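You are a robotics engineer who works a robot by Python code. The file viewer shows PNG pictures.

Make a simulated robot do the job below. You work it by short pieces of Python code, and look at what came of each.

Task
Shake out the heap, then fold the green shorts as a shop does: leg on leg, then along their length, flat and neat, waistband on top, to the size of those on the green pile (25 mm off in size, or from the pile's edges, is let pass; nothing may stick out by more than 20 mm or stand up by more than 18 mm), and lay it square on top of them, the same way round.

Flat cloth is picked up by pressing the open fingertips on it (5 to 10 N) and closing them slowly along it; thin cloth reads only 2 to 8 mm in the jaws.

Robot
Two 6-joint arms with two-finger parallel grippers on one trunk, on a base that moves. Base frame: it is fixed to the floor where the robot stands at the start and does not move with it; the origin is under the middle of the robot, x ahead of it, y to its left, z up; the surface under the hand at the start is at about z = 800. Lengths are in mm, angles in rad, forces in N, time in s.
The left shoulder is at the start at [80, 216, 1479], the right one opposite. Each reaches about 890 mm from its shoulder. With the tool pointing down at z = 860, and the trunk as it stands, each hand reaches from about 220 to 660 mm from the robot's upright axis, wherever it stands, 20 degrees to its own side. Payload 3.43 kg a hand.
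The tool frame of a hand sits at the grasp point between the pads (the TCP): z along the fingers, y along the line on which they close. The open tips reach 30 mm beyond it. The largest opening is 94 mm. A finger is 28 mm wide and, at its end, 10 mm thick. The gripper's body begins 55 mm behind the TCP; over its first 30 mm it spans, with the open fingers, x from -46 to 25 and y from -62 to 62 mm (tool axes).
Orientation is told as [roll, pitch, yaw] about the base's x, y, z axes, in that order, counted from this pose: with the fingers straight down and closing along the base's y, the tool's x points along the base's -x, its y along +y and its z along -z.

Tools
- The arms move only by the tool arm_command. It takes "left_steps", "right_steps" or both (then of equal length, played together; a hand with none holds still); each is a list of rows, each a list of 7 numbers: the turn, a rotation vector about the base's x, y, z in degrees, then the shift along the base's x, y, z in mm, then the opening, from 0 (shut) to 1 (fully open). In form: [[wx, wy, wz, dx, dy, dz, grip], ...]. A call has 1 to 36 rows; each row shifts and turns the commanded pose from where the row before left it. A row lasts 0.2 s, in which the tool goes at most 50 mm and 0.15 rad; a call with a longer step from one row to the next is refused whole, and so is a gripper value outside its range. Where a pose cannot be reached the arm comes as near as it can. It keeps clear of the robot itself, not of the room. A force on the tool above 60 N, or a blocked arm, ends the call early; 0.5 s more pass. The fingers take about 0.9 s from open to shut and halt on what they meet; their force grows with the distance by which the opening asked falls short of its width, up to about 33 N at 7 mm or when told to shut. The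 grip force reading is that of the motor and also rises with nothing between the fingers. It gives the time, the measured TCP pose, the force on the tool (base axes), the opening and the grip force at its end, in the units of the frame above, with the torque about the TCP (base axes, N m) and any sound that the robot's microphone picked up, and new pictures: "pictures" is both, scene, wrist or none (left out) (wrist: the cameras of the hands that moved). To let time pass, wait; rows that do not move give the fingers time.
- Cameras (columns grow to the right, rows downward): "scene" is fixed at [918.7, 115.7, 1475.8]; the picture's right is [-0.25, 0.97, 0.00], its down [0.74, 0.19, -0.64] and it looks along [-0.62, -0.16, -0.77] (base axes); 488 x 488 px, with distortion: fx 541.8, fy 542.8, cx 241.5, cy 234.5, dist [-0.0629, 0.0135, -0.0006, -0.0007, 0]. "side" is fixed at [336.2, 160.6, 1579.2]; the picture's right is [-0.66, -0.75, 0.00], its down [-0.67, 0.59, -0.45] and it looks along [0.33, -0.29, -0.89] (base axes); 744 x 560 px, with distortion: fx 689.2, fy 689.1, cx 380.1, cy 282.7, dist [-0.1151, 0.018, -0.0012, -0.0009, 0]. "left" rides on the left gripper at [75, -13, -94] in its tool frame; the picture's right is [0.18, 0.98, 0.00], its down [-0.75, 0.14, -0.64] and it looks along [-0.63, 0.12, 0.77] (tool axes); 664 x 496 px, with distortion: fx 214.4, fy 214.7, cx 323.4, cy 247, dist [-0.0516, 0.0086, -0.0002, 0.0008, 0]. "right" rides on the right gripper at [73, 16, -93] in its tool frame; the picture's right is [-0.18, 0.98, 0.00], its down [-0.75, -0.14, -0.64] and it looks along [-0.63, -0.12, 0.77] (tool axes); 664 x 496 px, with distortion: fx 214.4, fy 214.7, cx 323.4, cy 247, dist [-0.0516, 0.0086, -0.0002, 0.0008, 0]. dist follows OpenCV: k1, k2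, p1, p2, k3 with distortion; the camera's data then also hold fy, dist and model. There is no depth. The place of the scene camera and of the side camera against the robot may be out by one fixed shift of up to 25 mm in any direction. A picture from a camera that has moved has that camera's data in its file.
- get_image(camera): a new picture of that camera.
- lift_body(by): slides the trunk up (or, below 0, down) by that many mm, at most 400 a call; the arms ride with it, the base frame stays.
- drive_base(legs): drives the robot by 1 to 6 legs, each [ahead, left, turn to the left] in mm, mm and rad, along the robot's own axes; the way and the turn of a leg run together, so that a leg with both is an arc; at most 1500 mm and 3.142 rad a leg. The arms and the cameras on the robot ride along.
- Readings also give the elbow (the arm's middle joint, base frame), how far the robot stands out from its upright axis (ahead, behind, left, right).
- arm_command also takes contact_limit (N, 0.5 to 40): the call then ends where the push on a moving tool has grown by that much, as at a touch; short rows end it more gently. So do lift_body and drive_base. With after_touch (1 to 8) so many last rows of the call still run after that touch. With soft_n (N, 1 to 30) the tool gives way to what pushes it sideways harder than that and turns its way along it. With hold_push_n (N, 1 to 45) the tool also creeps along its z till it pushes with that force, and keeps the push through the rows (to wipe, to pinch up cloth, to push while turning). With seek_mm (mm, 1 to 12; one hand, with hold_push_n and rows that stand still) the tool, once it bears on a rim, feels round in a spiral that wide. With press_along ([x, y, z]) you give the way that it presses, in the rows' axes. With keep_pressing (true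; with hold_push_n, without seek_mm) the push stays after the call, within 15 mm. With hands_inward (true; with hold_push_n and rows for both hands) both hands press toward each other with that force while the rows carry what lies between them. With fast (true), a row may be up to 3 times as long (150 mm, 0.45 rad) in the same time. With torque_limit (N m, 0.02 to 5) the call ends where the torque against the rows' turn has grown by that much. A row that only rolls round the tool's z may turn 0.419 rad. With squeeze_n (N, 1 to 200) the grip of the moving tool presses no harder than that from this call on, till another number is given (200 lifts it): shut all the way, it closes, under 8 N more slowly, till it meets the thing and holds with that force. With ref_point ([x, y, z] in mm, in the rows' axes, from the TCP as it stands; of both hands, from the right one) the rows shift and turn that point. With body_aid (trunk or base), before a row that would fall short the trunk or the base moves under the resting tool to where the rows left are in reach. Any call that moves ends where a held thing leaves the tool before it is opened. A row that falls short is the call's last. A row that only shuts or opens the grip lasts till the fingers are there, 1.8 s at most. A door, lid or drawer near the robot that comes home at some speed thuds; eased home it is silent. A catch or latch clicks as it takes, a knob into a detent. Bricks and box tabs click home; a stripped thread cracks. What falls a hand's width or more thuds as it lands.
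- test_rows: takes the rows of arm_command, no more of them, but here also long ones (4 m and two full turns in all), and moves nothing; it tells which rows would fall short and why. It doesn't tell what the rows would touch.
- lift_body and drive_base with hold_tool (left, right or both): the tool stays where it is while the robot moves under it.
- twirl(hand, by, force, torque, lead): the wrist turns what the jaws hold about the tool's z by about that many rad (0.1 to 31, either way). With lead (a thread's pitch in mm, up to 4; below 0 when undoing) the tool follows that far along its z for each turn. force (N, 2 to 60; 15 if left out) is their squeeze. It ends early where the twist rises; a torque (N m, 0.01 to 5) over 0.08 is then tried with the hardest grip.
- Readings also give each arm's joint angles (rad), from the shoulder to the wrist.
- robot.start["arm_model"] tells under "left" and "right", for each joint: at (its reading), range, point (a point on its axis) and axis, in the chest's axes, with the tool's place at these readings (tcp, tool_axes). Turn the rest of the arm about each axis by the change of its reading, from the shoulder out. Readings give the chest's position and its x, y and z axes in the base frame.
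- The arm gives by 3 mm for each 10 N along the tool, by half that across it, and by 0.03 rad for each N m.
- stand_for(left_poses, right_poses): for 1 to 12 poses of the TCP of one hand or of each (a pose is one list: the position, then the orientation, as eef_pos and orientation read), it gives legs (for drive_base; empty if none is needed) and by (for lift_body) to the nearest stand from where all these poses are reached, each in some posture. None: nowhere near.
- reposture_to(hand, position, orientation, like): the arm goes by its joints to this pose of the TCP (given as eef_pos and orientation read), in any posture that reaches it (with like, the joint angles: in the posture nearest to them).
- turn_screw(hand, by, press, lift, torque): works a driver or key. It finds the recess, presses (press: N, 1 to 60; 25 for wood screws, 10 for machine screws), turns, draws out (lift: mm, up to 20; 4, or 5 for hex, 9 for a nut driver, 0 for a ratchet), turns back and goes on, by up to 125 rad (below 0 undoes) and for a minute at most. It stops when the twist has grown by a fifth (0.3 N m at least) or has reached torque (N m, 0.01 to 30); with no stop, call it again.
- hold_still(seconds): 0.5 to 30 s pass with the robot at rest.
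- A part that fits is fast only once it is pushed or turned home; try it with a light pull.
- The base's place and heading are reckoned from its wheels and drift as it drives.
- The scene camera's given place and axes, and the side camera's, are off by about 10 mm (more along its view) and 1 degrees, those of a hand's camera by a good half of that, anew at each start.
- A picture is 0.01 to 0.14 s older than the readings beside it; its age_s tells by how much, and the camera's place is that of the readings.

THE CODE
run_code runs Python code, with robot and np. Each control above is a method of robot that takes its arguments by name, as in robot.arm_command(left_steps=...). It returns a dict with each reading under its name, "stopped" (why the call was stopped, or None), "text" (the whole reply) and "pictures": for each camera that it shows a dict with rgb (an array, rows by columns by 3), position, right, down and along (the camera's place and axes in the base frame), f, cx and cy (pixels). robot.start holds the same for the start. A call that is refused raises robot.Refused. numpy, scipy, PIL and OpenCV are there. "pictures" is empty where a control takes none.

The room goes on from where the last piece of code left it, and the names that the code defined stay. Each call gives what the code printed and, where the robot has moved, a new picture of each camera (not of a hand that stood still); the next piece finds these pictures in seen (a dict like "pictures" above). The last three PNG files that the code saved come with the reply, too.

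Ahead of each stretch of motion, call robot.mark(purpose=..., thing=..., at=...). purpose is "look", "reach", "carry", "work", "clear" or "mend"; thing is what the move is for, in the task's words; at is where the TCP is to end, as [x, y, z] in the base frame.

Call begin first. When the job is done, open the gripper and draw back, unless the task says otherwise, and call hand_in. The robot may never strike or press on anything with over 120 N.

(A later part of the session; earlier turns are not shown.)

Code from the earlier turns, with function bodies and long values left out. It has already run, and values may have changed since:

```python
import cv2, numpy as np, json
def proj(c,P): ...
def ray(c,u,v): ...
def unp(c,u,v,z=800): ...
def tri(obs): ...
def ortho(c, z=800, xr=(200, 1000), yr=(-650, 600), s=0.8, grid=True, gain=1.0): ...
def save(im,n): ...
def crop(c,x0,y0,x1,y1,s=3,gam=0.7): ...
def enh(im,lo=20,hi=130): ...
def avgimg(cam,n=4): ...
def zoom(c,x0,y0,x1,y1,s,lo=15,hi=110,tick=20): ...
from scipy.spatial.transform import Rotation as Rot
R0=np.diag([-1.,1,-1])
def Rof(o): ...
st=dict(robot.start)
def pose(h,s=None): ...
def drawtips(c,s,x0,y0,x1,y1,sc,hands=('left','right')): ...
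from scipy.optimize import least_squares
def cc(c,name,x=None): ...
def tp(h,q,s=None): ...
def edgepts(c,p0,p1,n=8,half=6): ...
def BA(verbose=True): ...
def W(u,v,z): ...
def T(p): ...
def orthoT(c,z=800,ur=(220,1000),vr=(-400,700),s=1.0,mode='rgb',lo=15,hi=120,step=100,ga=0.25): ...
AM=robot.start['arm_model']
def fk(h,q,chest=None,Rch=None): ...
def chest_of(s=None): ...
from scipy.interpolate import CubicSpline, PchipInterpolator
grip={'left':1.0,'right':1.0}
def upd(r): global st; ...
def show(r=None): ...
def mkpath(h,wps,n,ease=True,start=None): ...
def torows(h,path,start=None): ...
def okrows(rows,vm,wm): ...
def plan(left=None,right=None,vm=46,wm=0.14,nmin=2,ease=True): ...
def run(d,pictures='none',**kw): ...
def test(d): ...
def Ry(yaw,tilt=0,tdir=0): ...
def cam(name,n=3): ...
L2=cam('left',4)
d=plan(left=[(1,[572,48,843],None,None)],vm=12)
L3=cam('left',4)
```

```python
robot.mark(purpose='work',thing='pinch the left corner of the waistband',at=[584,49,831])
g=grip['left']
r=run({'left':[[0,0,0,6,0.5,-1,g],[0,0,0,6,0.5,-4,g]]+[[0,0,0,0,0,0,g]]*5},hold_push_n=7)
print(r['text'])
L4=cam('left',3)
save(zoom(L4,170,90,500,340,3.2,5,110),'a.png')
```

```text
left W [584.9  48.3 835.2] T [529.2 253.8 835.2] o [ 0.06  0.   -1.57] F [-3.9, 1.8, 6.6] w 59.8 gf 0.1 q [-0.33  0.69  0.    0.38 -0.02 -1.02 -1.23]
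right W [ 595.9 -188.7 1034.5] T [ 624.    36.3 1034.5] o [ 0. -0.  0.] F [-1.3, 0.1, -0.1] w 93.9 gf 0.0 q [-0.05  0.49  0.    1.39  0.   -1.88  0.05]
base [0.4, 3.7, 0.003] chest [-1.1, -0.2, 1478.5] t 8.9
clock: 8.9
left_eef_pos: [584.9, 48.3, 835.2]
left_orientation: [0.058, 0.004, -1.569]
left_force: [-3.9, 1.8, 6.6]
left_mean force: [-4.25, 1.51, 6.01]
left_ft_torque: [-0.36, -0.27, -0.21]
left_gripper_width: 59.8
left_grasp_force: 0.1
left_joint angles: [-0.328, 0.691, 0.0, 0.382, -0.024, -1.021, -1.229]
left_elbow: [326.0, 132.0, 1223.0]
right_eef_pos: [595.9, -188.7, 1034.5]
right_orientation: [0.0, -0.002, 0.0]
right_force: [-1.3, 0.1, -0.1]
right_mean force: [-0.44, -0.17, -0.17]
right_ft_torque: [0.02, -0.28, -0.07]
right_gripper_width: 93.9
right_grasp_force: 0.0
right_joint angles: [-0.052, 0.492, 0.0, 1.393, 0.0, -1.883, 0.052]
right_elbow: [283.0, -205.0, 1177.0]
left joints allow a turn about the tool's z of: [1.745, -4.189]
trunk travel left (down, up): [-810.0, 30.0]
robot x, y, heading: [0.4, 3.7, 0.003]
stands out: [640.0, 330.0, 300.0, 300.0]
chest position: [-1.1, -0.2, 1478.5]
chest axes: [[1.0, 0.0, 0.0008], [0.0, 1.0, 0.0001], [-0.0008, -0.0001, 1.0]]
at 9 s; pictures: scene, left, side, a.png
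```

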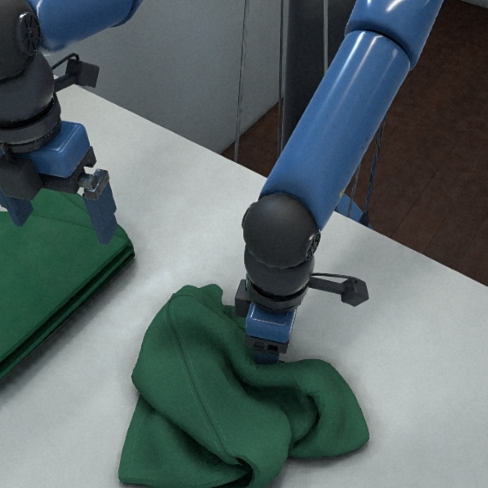

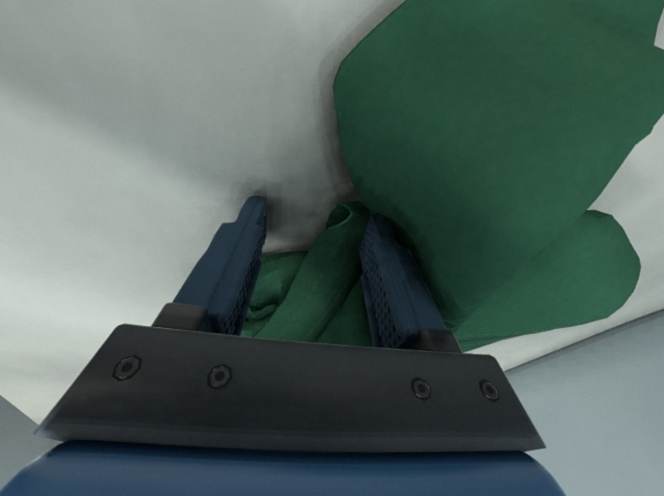

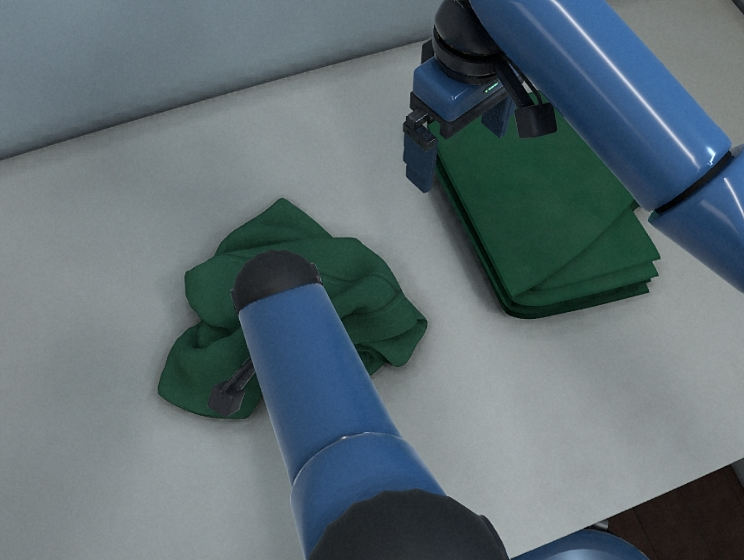

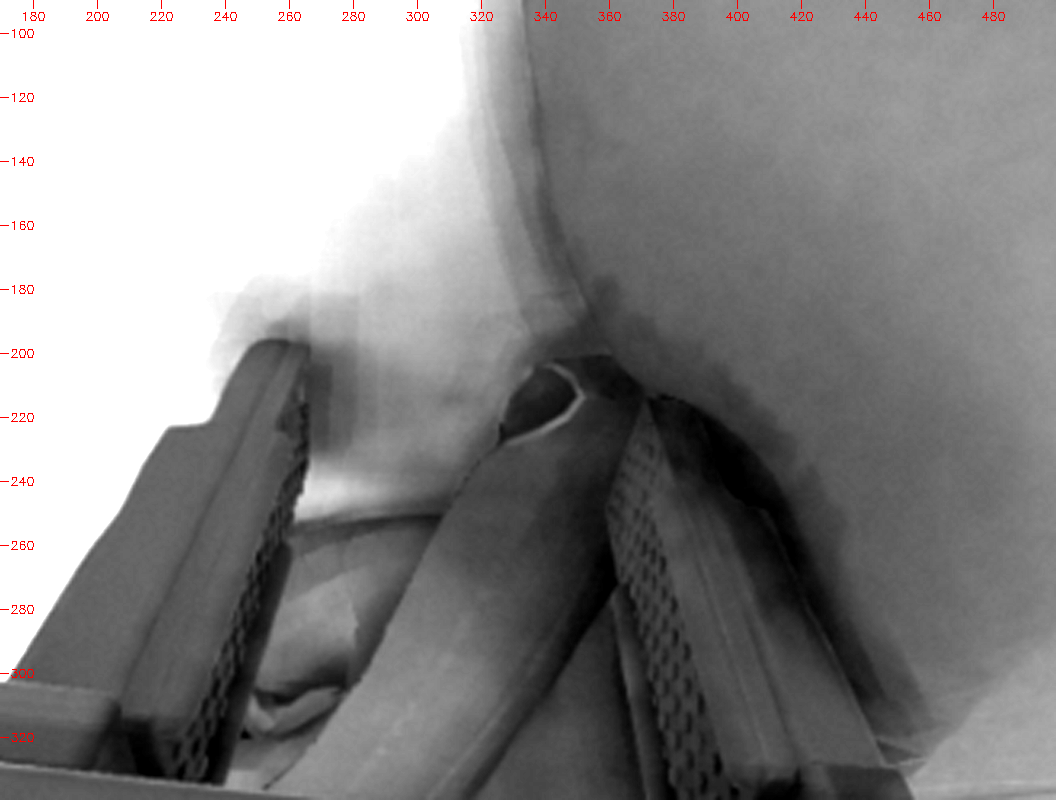

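```python
g=grip['left']
rows=[[0,0,0,0,0,0,float(x)] for x in np.linspace(g,0,9)[1:]]+[[0,0,0,0,0,0,0]]*2
r=run({'left':rows},hold_push_n=7)
L4=cam('left',3)
save(zoom(L4,170,90,500,340,3.2,5,110),'a.png')
```

```text
left W [585.9  48.1 832.9] T [530.2 253.9 832.9] o [ 0.05 -0.   -1.57] F [-1.3, 2.9, 6.5] w 1.9 gf 32.8 q [-0.32  0.77  0.    0.22 -0.02 -0.94 -1.24]
right W [ 596.4 -188.5 1034.2] T [ 624.4   36.7 1034.2] o [0. 0. 0.] F [0.1, -0.2, -1.6] w 93.9 gf 0.0 q [-0.05  0.49  0.    1.39  0.   -1.88  0.05]
base [0.4, 3.7, 0.003] chest [-0.4, 0.1, 1478.4] t 13.1
at 13 s; pictures: scene, left, side, a.png
```

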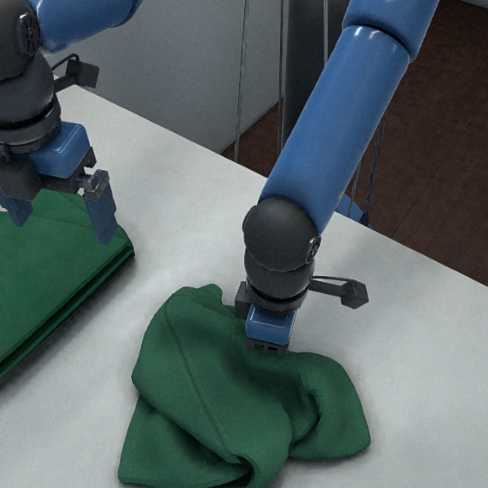

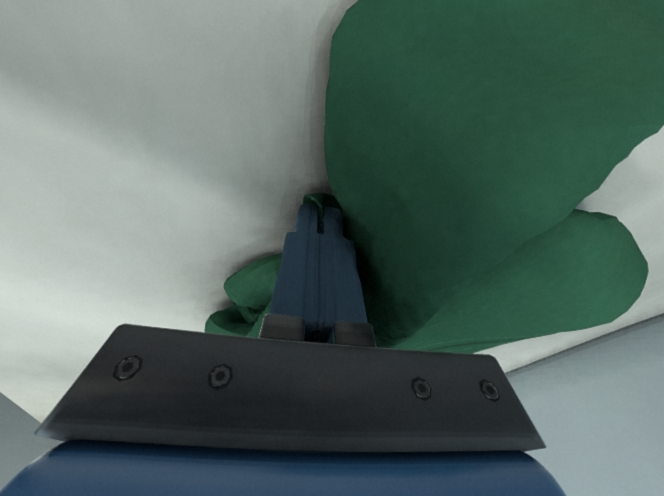

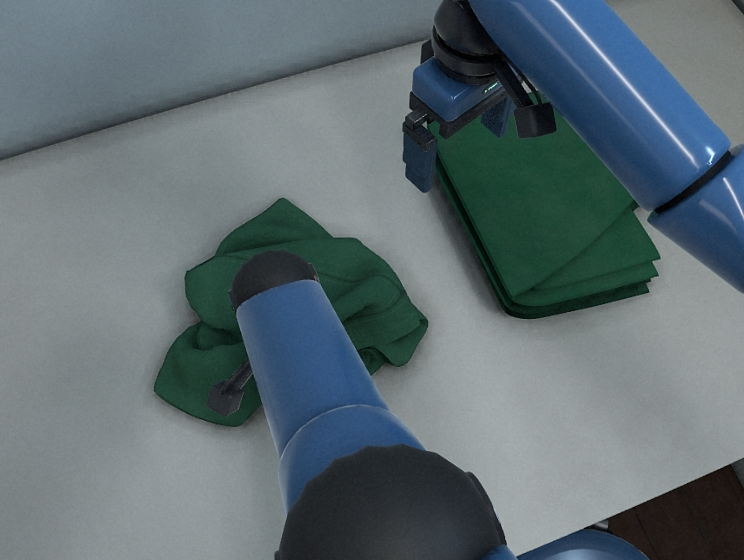

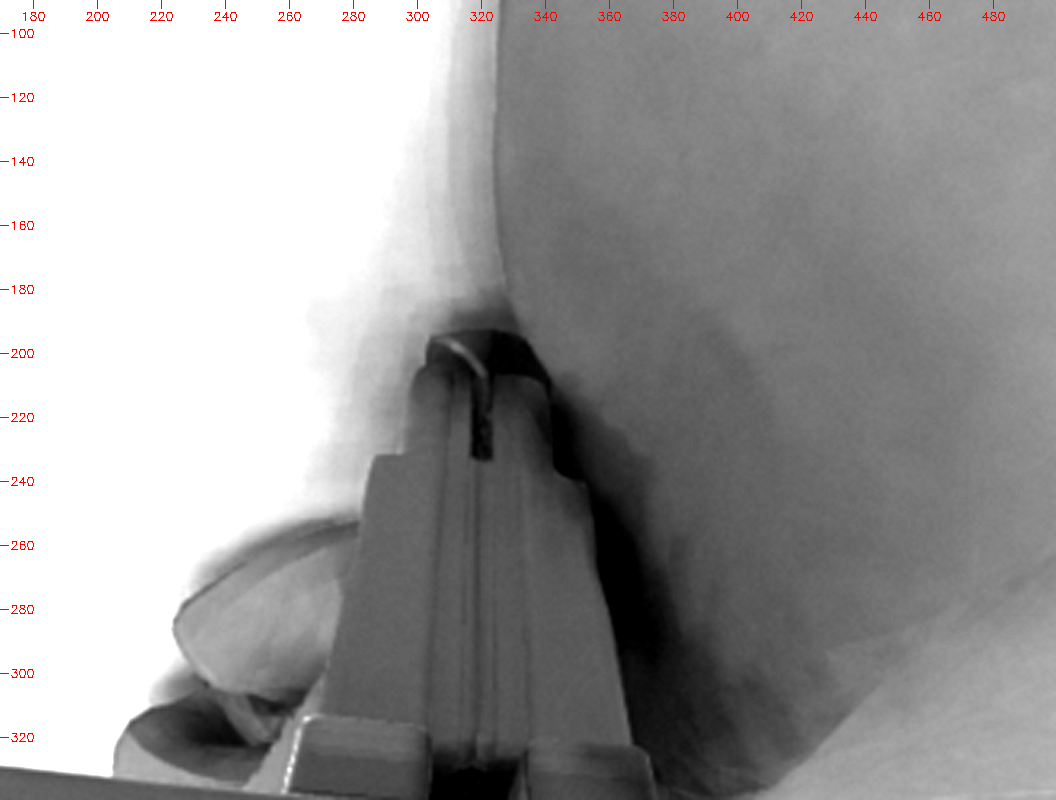

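```python
def Rdir(head,dep,roll=0):
    """fingers point to heading head (deg), dep deg below level; roll 0 = camera on top / toward the wrist's back"""
    h=np.radians(head);dp=np.radians(dep)
    z=np.array([np.cos(h)*np.cos(dp),np.sin(h)*np.cos(dp),-np.sin(dp)])
    x=np.array([np.cos(h)*np.sin(dp),np.sin(h)*np.sin(dp),np.cos(dp)])
    M=np.stack([x,np.cross(z,x),z],1)
    return M@Rot.from_euler('z',roll,degrees=True).as_matrix()
RAD=dict()
def ik(h,p,Rm,chest,Rch,q0=None):
    m=AM[h]; idx=[0,1,3,4,5,6]; q0=np.array(st[h+'_joint angles'] if q0 is None else q0,float)
    lo=np.array([m['range'][i][0] for i in idx])+0.02;hi=np.array([m['range'][i][1] for i in idx])-0.02
    def f(x):
        q=np.zeros(7);q[idx]=x;pp,RR,_=fk(h,q,chest,Rch)
        return np.concatenate([pp-p,300*Rot.from_matrix(RR@Rm.T).as_rotvec()])
    s=least_squares(f,np.clip(q0[idx],lo+1e-3,hi-1e-3),bounds=(lo,hi),max_nfev=60)
    q=np.zeros(7);q[idx]=s.x
    return q,np.linalg.norm(s.fun)
def simpath(h,path,ch=None,q0=None,every=1,verbose=True):
    ch=ch or chest_of(); q=q0; out=[]
    for i,(P,RR,g) in enumerate(path):
        q,e=ik(h,P,RR,*ch,q); out.append((q,e))
        if verbose and (i%every==0 or i==len(path)-1): print(h,i,np.round(P),np.round(q,2),round(e,1))
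    return out
# note: at yaw 0 with the fingers down the camera side (tool x) is toward the robot
print(R0[:,0],Rdir(0,90)[:,0],Rdir(0,0)[:,0],Ry(0,90,0)[:,0])
wl=[(0.15,[565,52,905],Ry(-90,6,0)),(1,[560,80,1400],Ry(-90,68,-10))]
wr=[(1,[520,-250,1090],Ry(65,80,65))]
_=simpath('left',mkpath('left',wl,12),every=2);_=simpath('right',mkpath('right',wr,12),every=2)
```

```text
[-1.  0.  0.] [1. 0. 0.] [0. 0. 1.] [-0.  0. -1.]
left 0 [578.  49. 855.] [-0.33  0.54  0.    0.73 -0.02 -1.21 -1.23] 0.0
left 2 [564.  53. 927.] [-0.34  0.36  0.    1.26 -0.04 -1.46 -1.23] 0.0
left 4 [ 562.   59. 1033.] [-0.35  0.23  0.    1.73 -0.08 -1.56 -1.24] 0.0
left 6 [ 561.   66. 1156.] [-0.35  0.21  0.    2.08 -0.12 -1.61 -1.27] 0.0
left 8 [ 560.   73. 1275.] [-0.35  0.3   0.    2.3  -0.14 -1.67 -1.31] 0.0
left 10 [ 560.   78. 1369.] [-0.34  0.43  0.    2.4  -0.15 -1.71 -1.35] 0.0
left 11 [ 560.   80. 1400.] [-0.34  0.49  0.    2.42 -0.15 -1.73 -1.36] 0.0
right 0 [ 593. -191. 1037.] [-0.03  0.45  0.    1.47  0.04 -1.86  0.  ] 0.0
right 2 [ 582. -200. 1045.] [ 0.04  0.33  0.    1.66  0.18 -1.77 -0.17] 0.0
right 4 [ 567. -213. 1056.] [ 0.18  0.2   0.    1.8   0.45 -1.63 -0.44] 0.0
right 6 [ 550. -226. 1068.] [ 0.34  0.12  0.    1.8   0.8  -1.54 -0.81] 0.0
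right 8 [ 535. -238. 1079.] [ 0.47  0.12  0.    1.7   1.14 -1.57 -1.17] 0.0
right 10 [ 524. -247. 1087.] [ 0.53  0.15  0.    1.56  1.35 -1.66 -1.41] 0.0
right 11 [ 520. -250. 1090.] [ 0.55  0.17  0.    1.51  1.41 -1.7  -1.48] 0.0
at 13 s; pictures: none, as the robot has not moved
```

```python
wr=[(1,[520,-250,1090],Ry(-115,80,65))]
_=simpath('right',mkpath('right',wr,12),every=3)
d=plan(left=wl,right=wr); print(len(d['left'])); test(d)
robot.mark(purpose='work',thing='lift the green shorts out of the heap by the waistband',at=[560,80,1400])
r=run(d)
```

```text
right 0 [ 593. -191. 1037.] [-0.02  0.5   0.    1.38  0.07 -1.92  0.12] 0.0
right 3 [ 574. -206. 1050.] [ 0.14  0.53  0.    1.29  0.45 -1.99  0.49] 9.5
right 6 [ 550. -226. 1068.] [ 0.35  0.44  0.    1.31  0.96 -1.99  1.03] 0.8
right 9 [ 529. -243. 1084.] [ 0.5   0.26  0.    1.44  1.31 -1.81  1.49] 0.0
right 11 [ 520. -250. 1090.] [ 0.55  0.17  0.    1.51  1.41 -1.7   1.66] 0.0
22
right hand would fall short: row 7, 8, 10 (row 7: joint 5 at its end (1 is at the shoulder); short by 4.0 mm and 0.052 rad; another posture of the arm reaches the last pose; with body_aid the robot looks for a place from which the rows are in reach)
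left W [561.3  56.  964.8] T [504.4 252.6 964.8] o [ 0.25 -0.03 -1.57] F [-1.6, 0.7, -1.5] w 1.9 gf 33.1 q [-0.34  0.29  0.    1.47 -0.06 -1.51 -1.23]
right W [ 577.7 -203.4 1047.1] T [ 612.3   16.1 1047.1] o [ 0.29  0.27 -0.36] F [-2.6, -0.5, -1.0] w 93.9 gf 0.0 q [ 0.12  0.52  0.    1.33  0.39 -2.01  0.43]
base [0.4, 3.7, 0.003] chest [-0.2, 0.0, 1478.5] t 15.0
at 15 s; pictures: scene, right, left, side
```

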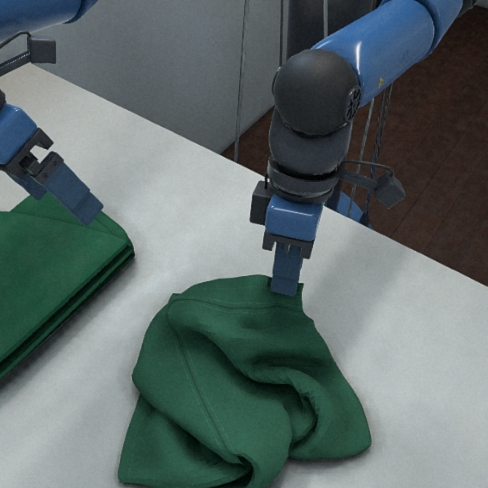

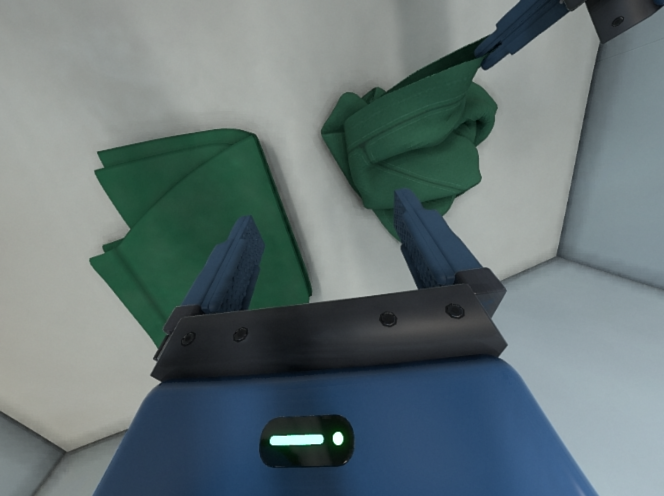

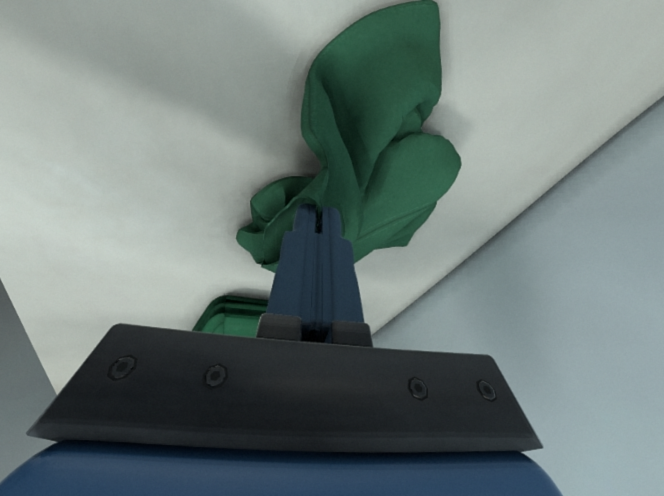

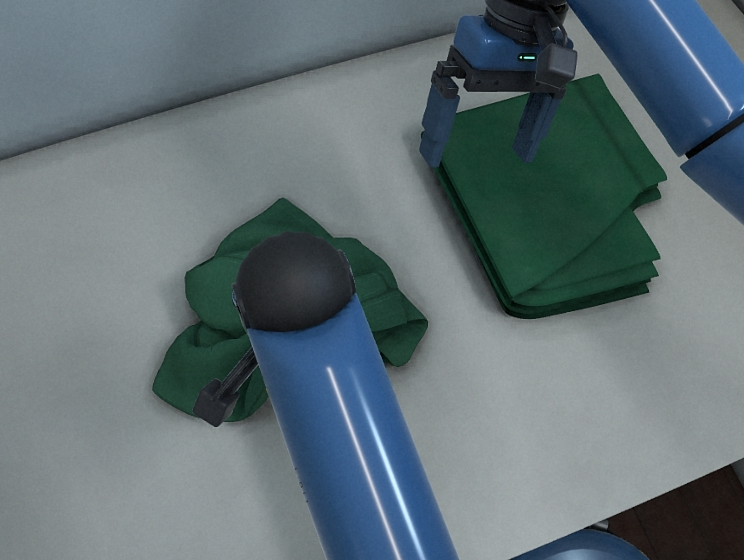

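```python
R5=cam('right',4);S5=cam('side',4);C5=cam('scene',3);st5=dict(st)
def jpath(h,qs,n,g1=None,ch=None,ease=True):
    ch=ch or chest_of(); q0=np.array(st[h+'_joint angles'],float)
    p0,Rm0=pose(h); pf,Rf,_=fk(h,q0,*ch); dp=p0-pf; dR=Rot.from_matrix(Rm0@Rf.T).as_rotvec()
    Q=np.array([q0]+list(qs)); ts=np.concatenate([[0],np.cumsum(np.abs(np.diff(Q,axis=0)).max(1)+1e-6)]);ts/=ts[-1]
    s=np.arange(1,n+1)/n
    if ease: s=np.clip(0.45*s+0.55*(0.5-0.5*np.cos(np.pi*s)),0,1)
    QQ=PchipInterpolator(ts,Q)(s); g1=grip[h] if g1 is None else g1; out=[]
    for si,q in zip(s,QQ):
        p,Rm,_=fk(h,q,*ch); out.append((p+dp*(1-si),Rot.from_rotvec(dR*(1-si)).as_matrix()@Rm,grip[h]+(g1-grip[h])*si))
    return out
def plan2(vm=46,wm=0.14,nmin=2,**fs):
    for n in range(nmin,110):
        d={h:torows(h,f(n)) for h,f in fs.items()}
        if all(okrows(r,vm,wm) for r in d.values()): return d
    raise Exception('too long')
def ok(d):
    r=robot.test_rows(**{h+'_steps':v[:36] for h,v in d.items()}); t=r['text'] if isinstance(r,dict) else str(r)
    print(len(next(iter(d.values()))),'rows:',t); return 'every row is in reach' in t and 'short' not in t
def go(d,**kw):
    if ok(d): return run(d,**kw)
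    print('NOT RUN')
qr,e=ik('right',np.array([520,-250,1090.]),Ry(-115,80,65),*chest_of(),[0.55,0.17,0,1.51,1.41,-1.7,1.66]);print(qr,e)
d=plan2(left=lambda n:mkpath('left',[(1,[560,80,1400],Ry(-90,68,-10))],n),right=lambda n:jpath('right',[qr],n))
r=go(d)
```

```text
[ 0.55  0.17  0.    1.51  1.41 -1.7   1.66] 3.4993108891034787e-13
17 rows: every row is in reach
left W [ 560.2   79.8 1399.8] T [ 494.9  274.4 1399.8] o [ 1.18 -0.16 -1.68] F [-1.1, 1.4, -2.9] w 1.9 gf 33.0 q [-0.34  0.49  0.    2.43 -0.16 -1.73 -1.36]
right W [ 521.4 -250.6 1089.9] T [ 576.5  -48.1 1089.9] o [-0.01  1.4  -2.02] F [-9.5, -0.5, -2.9] w 93.9 gf 0.0 q [ 0.55  0.17  0.    1.52  1.41 -1.7   1.66]
base [0.4, 3.7, 0.003] chest [0.6, -0.1, 1478.5] t 19.6
at 20 s; pictures: scene, right, left, side
```

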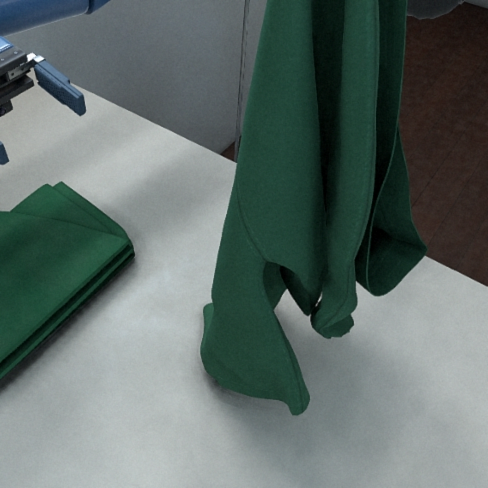

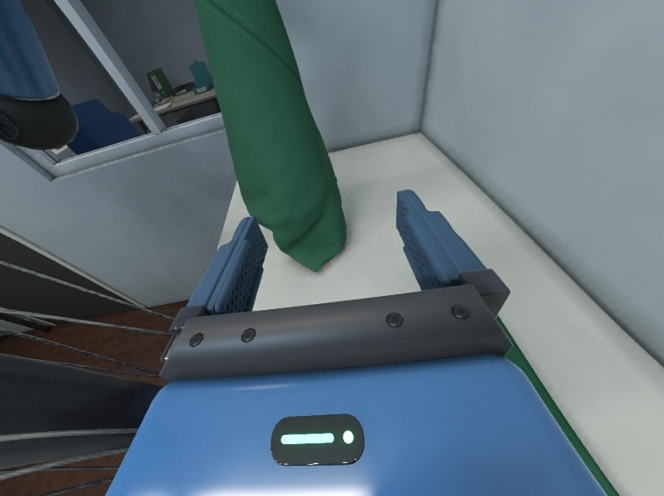

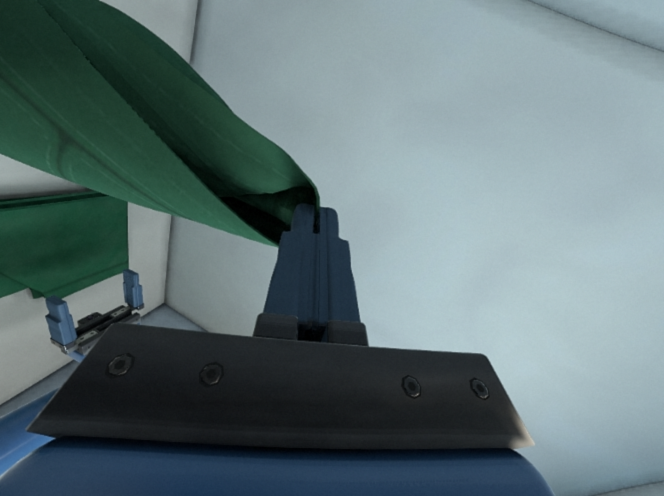

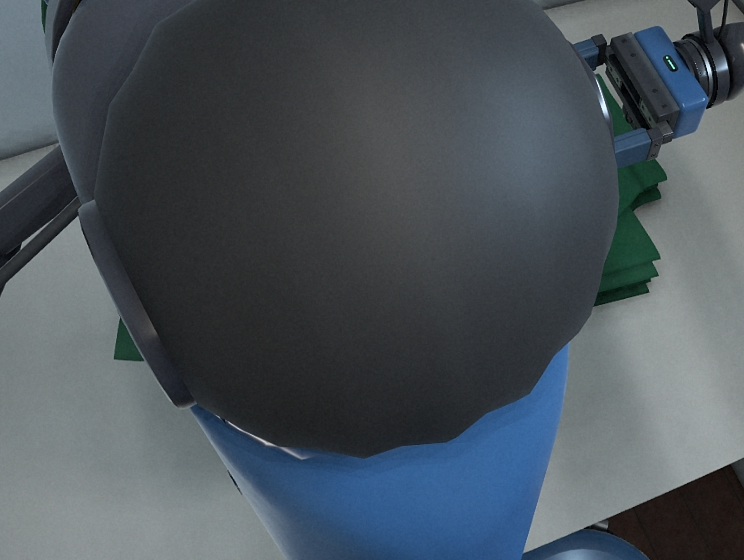

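```python
R6=cam('right',5);C6=cam('scene',5);L6=cam('left',5)
save(zoom(C6,180,0,450,430,2.6,5,110),'a.png')
save(zoom(R6,170,0,380,290,3.8,15,130),'b.png')
save(zoom(L6,0,0,350,320,3.2,5,110),'c.png')
```

```text
at 26 s; pictures: a.png, b.png, c.png
```

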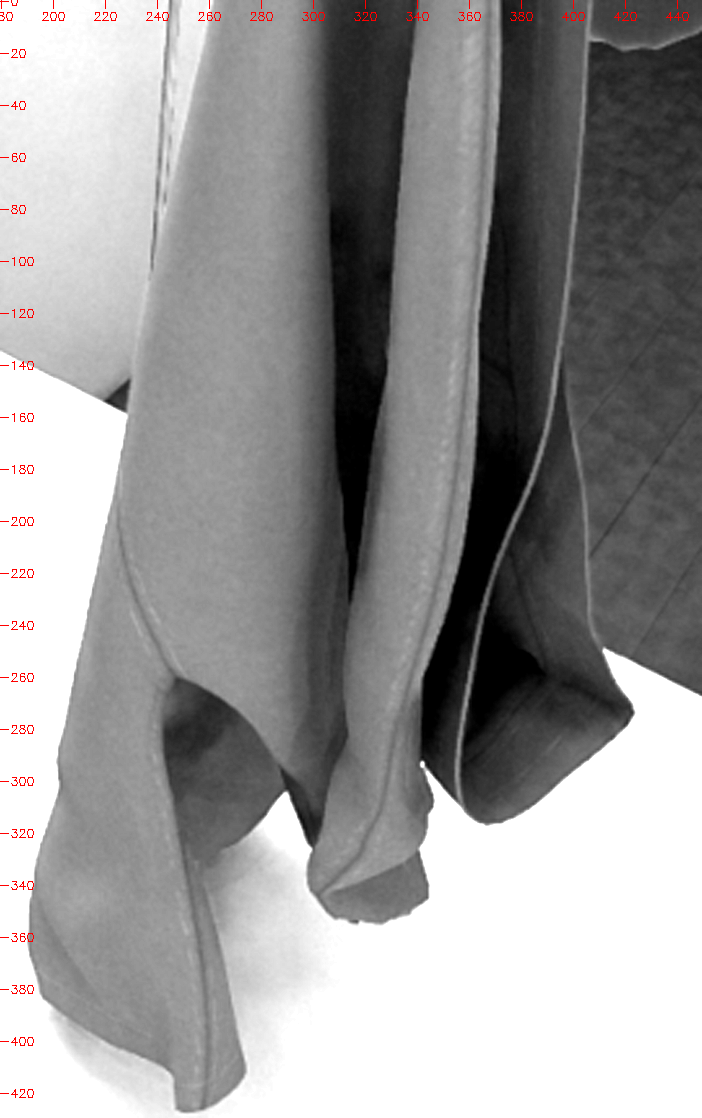

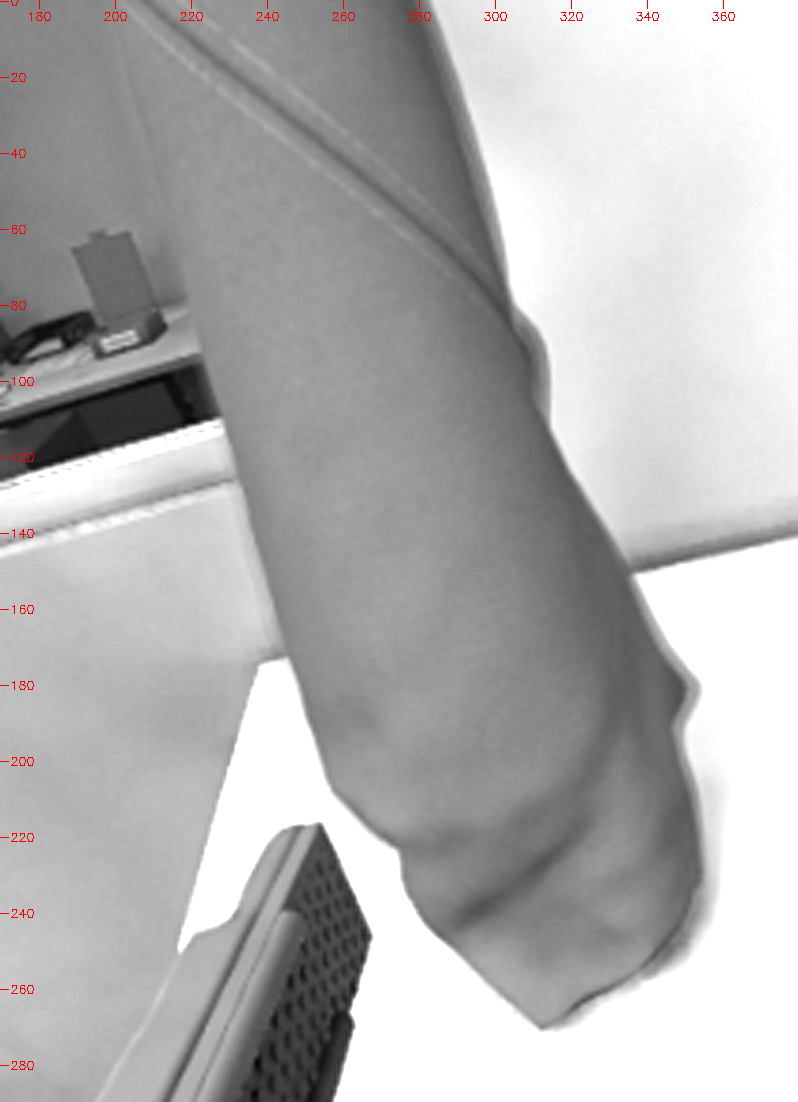

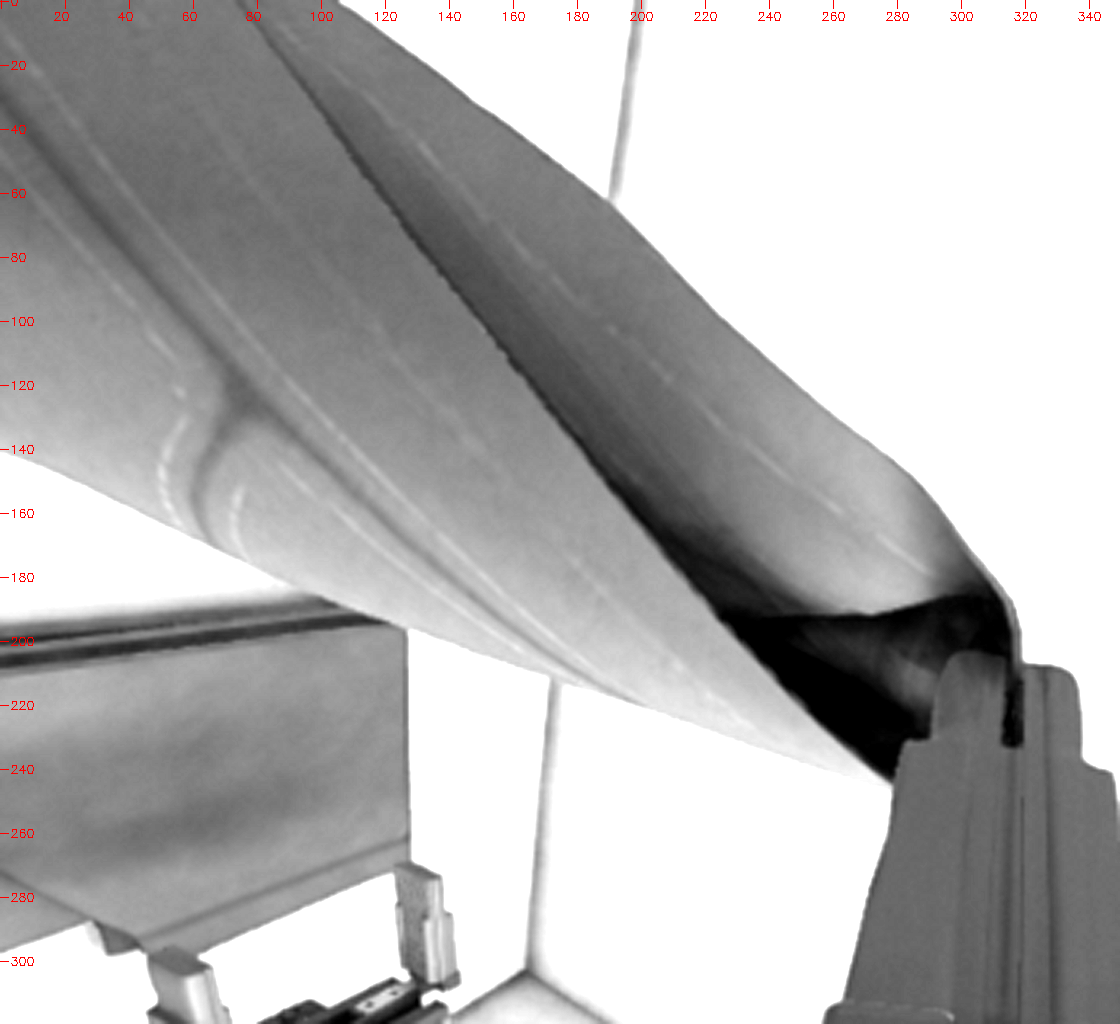

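```python
S6=cam('side',2)
print(tri([(C6,423,273),(S6,114,358)]))
for z in (1000,1030,1060): print(z,unp(C6,423,273,z).round(),unp(C6,368,316,z).round(),unp(C6,390,258,z).round())
for tgt,Rm in [([600,90,1480],Ry(-135,72,45)),([620,110,1480],Ry(-135,72,45)),([620,110,1480],Ry(-120,72,60))]:
    q,e=ik('left',np.array(tgt,float),Rm,*chest_of()); print(q,e,np.round(fk('left',q,*chest_of())[2])[[3,5]])
```

```text
(array([ 606.02,  182.57, 1056.7 ]), [np.float64(0.7672131733393931), np.float64(0.7672131733393154)])
1000 [ 561.  195. 1000.] [ 626.  146. 1000.] [ 550.  160. 1000.]
1030 [ 585.  189. 1030.] [ 646.  143. 1030.] [ 575.  156. 1030.]
1060 [ 609.  183. 1060.] [ 665.  140. 1060.] [ 599.  152. 1060.]
[-0.6   0.86  0.    1.86 -1.28 -1.78 -2.71] 2.390860809567685e-13 [[ 326.   46. 1270.]
 [ 462.  -48. 1543.]]
[-0.54  0.87  0.    1.83 -1.22 -1.75 -2.7 ] 3.323059853656644e-13 [[ 337.   60. 1273.]
 [ 482.  -28. 1543.]]
[-0.56  0.95  0.    1.62 -1.42 -1.85 -2.54] 4.896365200028666e-13 [[ 349.   49. 1298.]
 [ 523.  -59. 1543.]]
at 26 s; pictures: none, as the robot has not moved
```

```python
robot.mark(purpose='work',thing='lift the green shorts clear and turn their waistband to the right hand',at=[620,110,1490])
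d=plan(left=[(1,[620,110,1490],Ry(-135,72,45))],wm=0.11)
r=go(d)
```

```text
20 rows: every row is in reach
left W [ 619.8  110.6 1489.7] T [ 539.6  324.4 1489.7] o [ 0.02  1.26 -2.34] F [-4.4, 0.8, -2.5] w 1.9 gf 33.4 q [-0.55  0.89  0.    1.83 -1.22 -1.76 -2.72]
right W [ 521.6 -250.5 1089.7] T [ 576.6  -47.9 1089.7] o [-0.01  1.4  -2.02] F [-9.5, 0.2, -3.4] w 93.9 gf 0.1 q [ 0.55  0.17  0.    1.52  1.41 -1.7   1.66]
base [0.4, 3.7, 0.003] chest [0.8, 0.0, 1478.5] t 30.5
at 31 s; pictures: scene, left, side
```

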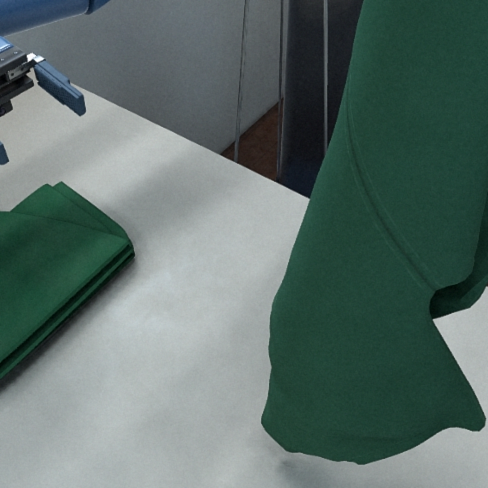

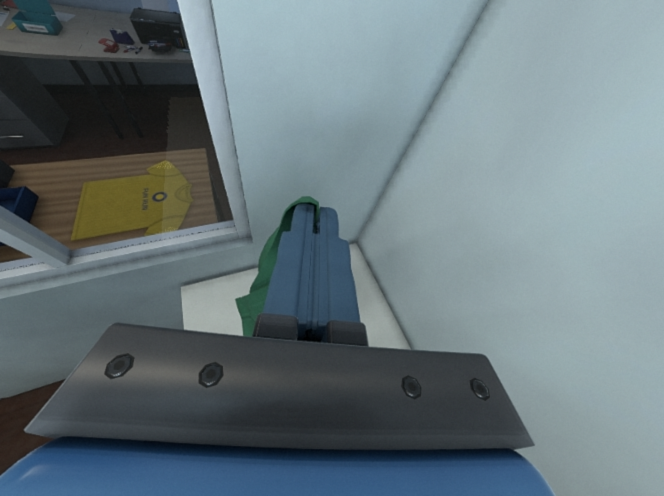

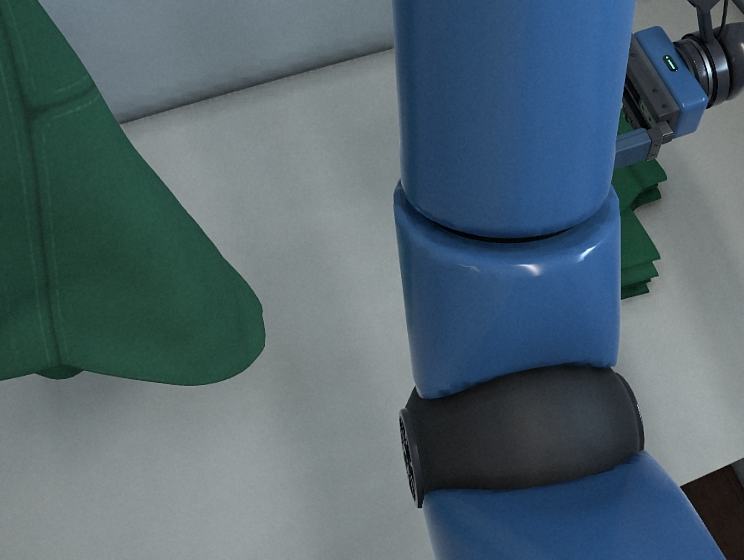

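```python
import time
time.sleep(2)
R7=cam('right',3);C7=cam('scene',1);S7=cam('side',1)
save(crop(R7,0,0,664,496,1.5,0.8),'a.png');save(np.hstack([crop(C7,0,0,488,488,1.147,0.7)[:559],crop(S7,0,0,744,560,1,0.7)[:559]]),'b.png')
print(st['right_elbow'],st['right_ft_torque'])
```

```text
[162.0, -266.0, 1127.0] [0.28, -0.55, -1.26]
at 37 s; pictures: a.png, b.png
```

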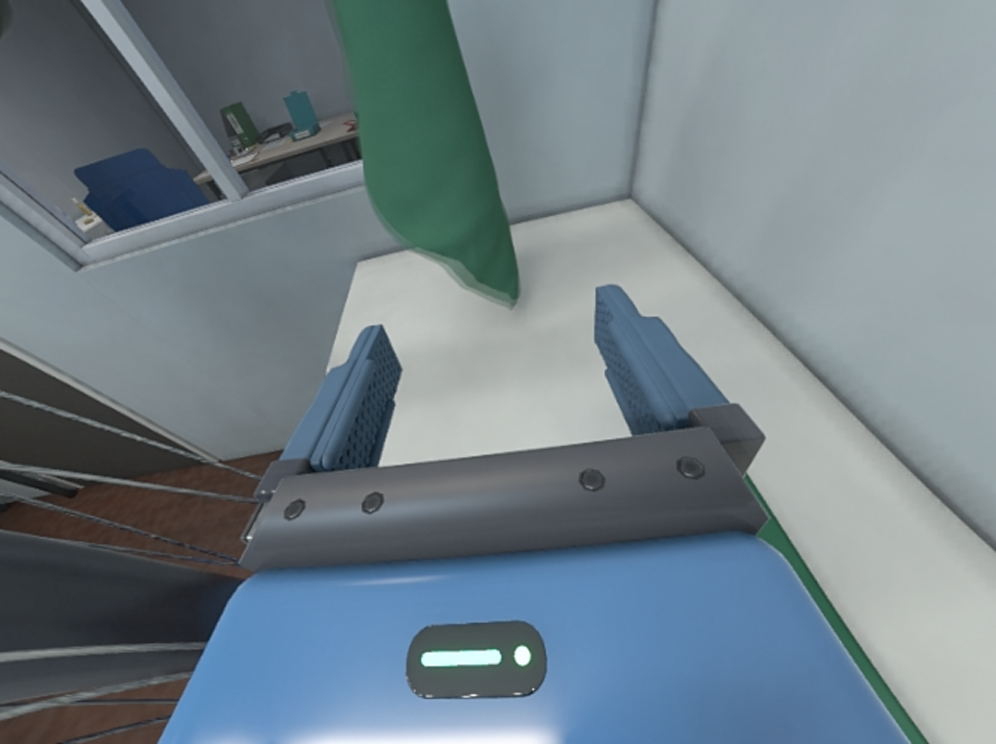

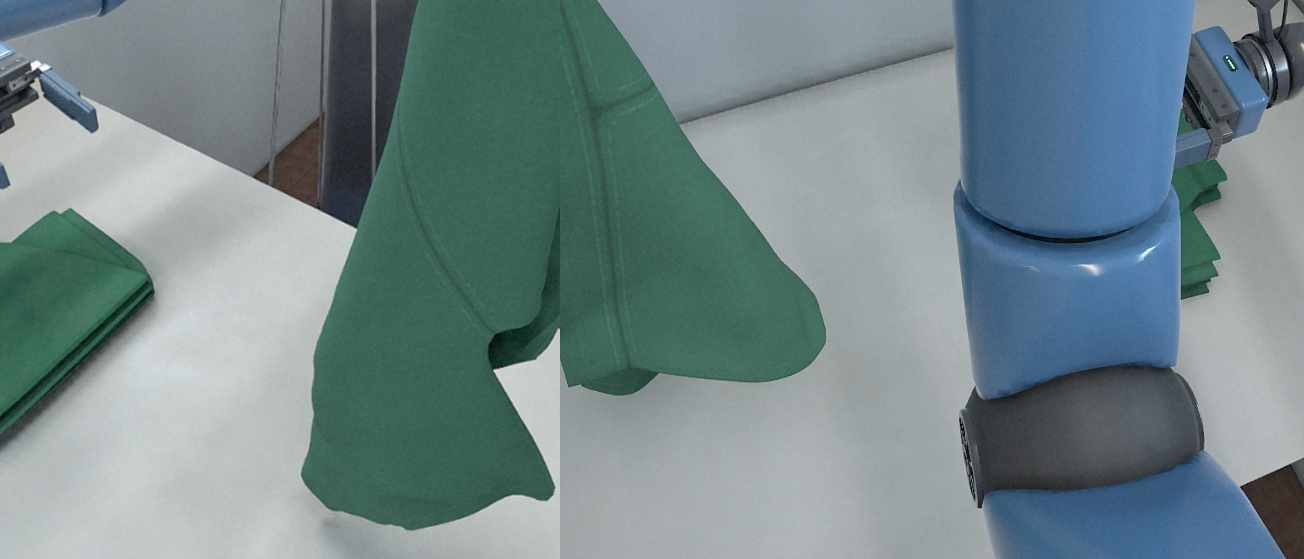

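```python
tg=np.array([690,-10,1500.]);Rm=Ry(-70,32,-20)
q,e=ik('left',tg,Rm,*chest_of()); print(q,e,np.round(fk('left',q,*chest_of())[2])[[3,5]])
d=plan(left=[(1,tg,Rm)],wm=0.12)
if not ok(d):
    d=plan2(left=lambda n:jpath('left',[q],n),wm=0.12)
    print(np.cumsum(np.array(d['left'])[:,3:6],0).round()+st['left_eef_pos'])
robot.mark(purpose='work',thing='turn the hanging green shorts so the free waist corner faces the right hand',at=tg.tolist())
r=go(d)
time.sleep(2)
```

```text
[-0.36  1.3   0.    1.28 -0.   -1.99 -0.87] 26.435146567222535 [[ 417.   91. 1417.]
 [ 605.   21. 1666.]]
20 rows: left hand would fall short: row 7, 8, 9, 10, 11, 12, 13, 14, 15, 16, 17, 18 (row 7: joint 5 at its end (1 is at the shoulder); short by 6.0 mm and 0.087 rad; the last pose is in reach with the trunk moved by -200.0 mm; with body_aid the robot looks for a place from which the rows are in reach)
[[ 625.8  107.6 1488.7]
 [ 631.8  103.6 1487.7]
 [ 639.8   98.6 1486.7]
 [ 647.8   92.6 1484.7]
 [ 656.8   85.6 1483.7]
 [ 665.8   78.6 1481.7]
 [ 674.8   70.6 1480.7]
 [ 682.8   62.6 1479.7]
 [ 690.8   54.6 1478.7]
 [ 696.8   45.6 1477.7]
 [ 702.8   36.6 1477.7]
 [ 707.8   28.6 1478.7]
 [ 710.8   20.6 1479.7]
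 [ 712.8   13.6 1480.7]
 [ 714.8    6.6 1482.7]
 [ 714.8    0.6 1484.7]
 [ 714.8   -4.4 1486.7]
 [ 714.8   -9.4 1489.7]
 [ 713.8  -13.4 1491.7]
 [ 712.8  -16.4 1493.7]
 [ 712.8  -18.4 1495.7]]
21 rows: every row is in reach
left W [ 711.5  -17.7 1496.3] T [ 671.   237.3 1496.3] o [ 0.48 -0.36 -1.32] F [-0.5, 1.2, -2.9] w 1.9 gf 33.0 q [-0.35  1.3   0.    1.29 -0.   -1.99 -0.88]
right W [ 521.7 -250.6 1089.7] T [ 576.8  -48.  1089.7] o [-0.01  1.4  -2.02] F [-8.5, -1.9, -2.9] w 93.9 gf 0.0 q [ 0.55  0.17  0.    1.52  1.41 -1.7   1.66]
base [0.4, 3.7, 0.003] chest [0.9, -0.2, 1478.5] t 44.1
at 45 s; pictures: scene, left, side
```

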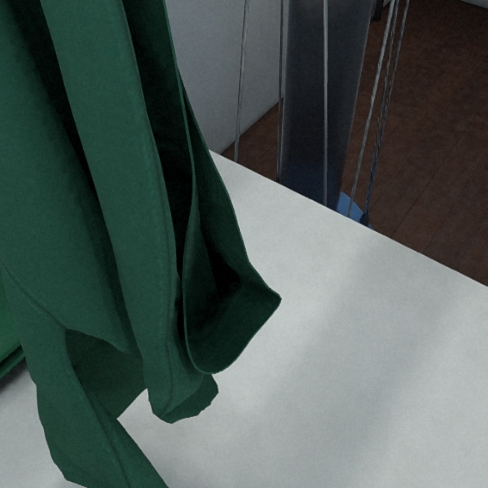

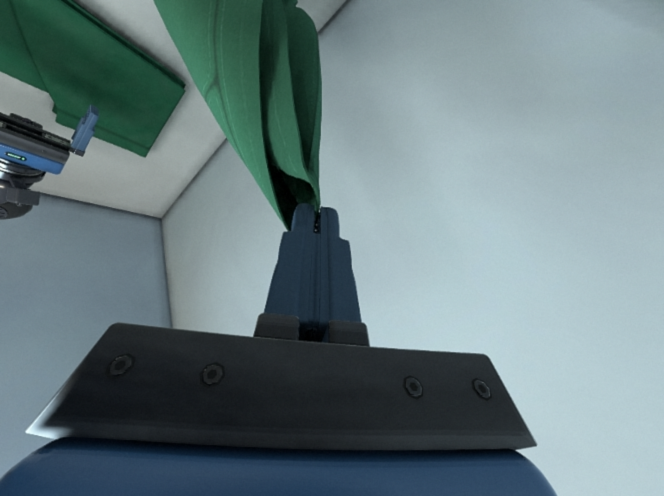

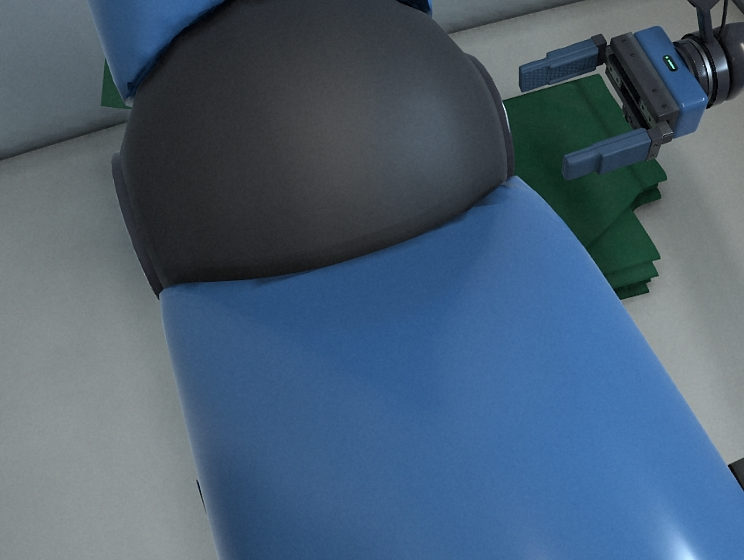

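```python
C8=cam('scene',1);S8=cam('side',1)
print(tri([(C8,281,297),(S8,101,105)]),tp('left',(0,0,30)))
p,Rm=pose('left')
R1=Rm@Rot.from_euler('z',-62,degrees=True).as_matrix(); R2=Rm@Rot.from_euler('z',-125,degrees=True).as_matrix()
print(Rm[:,0],R1[:,0],R2[:,0])
d=plan(left=[(0.5,p,R1),(1,p,R2)],wm=0.15)
r=go(d)
time.sleep(2.5)
R9=cam('right',1); save(crop(R9,0,0,664,496,1.5,0.8),'a.png')
```

```text
(array([ 731.04,   75.1 , 1163.22]), [np.float64(1.1056388492469649), np.float64(1.1056388492469742)]) [ 727.27  -23.48 1471.44]
[-0.23  0.91 -0.36] [-0.83  0.09 -0.55] [-0.54 -0.83 -0.15]
20 rows: every row is in reach
left W [ 711.7  -18.  1496.4] T [ 671.3  237.1 1496.4] o [-0.58 -0.14  1.  ] F [0.3, -0.5, -4.1] w 1.9 gf 33.2 q [-0.35  1.3   0.    1.29  0.   -1.99  1.31]
right W [ 521.7 -250.6 1089.7] T [ 576.8  -48.  1089.7] o [-0.01  1.4  -2.02] F [-8.9, -1.2, -3.0] w 93.9 gf 0.0 q [ 0.55  0.17  0.    1.52  1.41 -1.7   1.66]
base [0.4, 3.7, 0.003] chest [0.9, -0.1, 1478.5] t 53.1
at 55 s; pictures: scene, left, side, a.png
```

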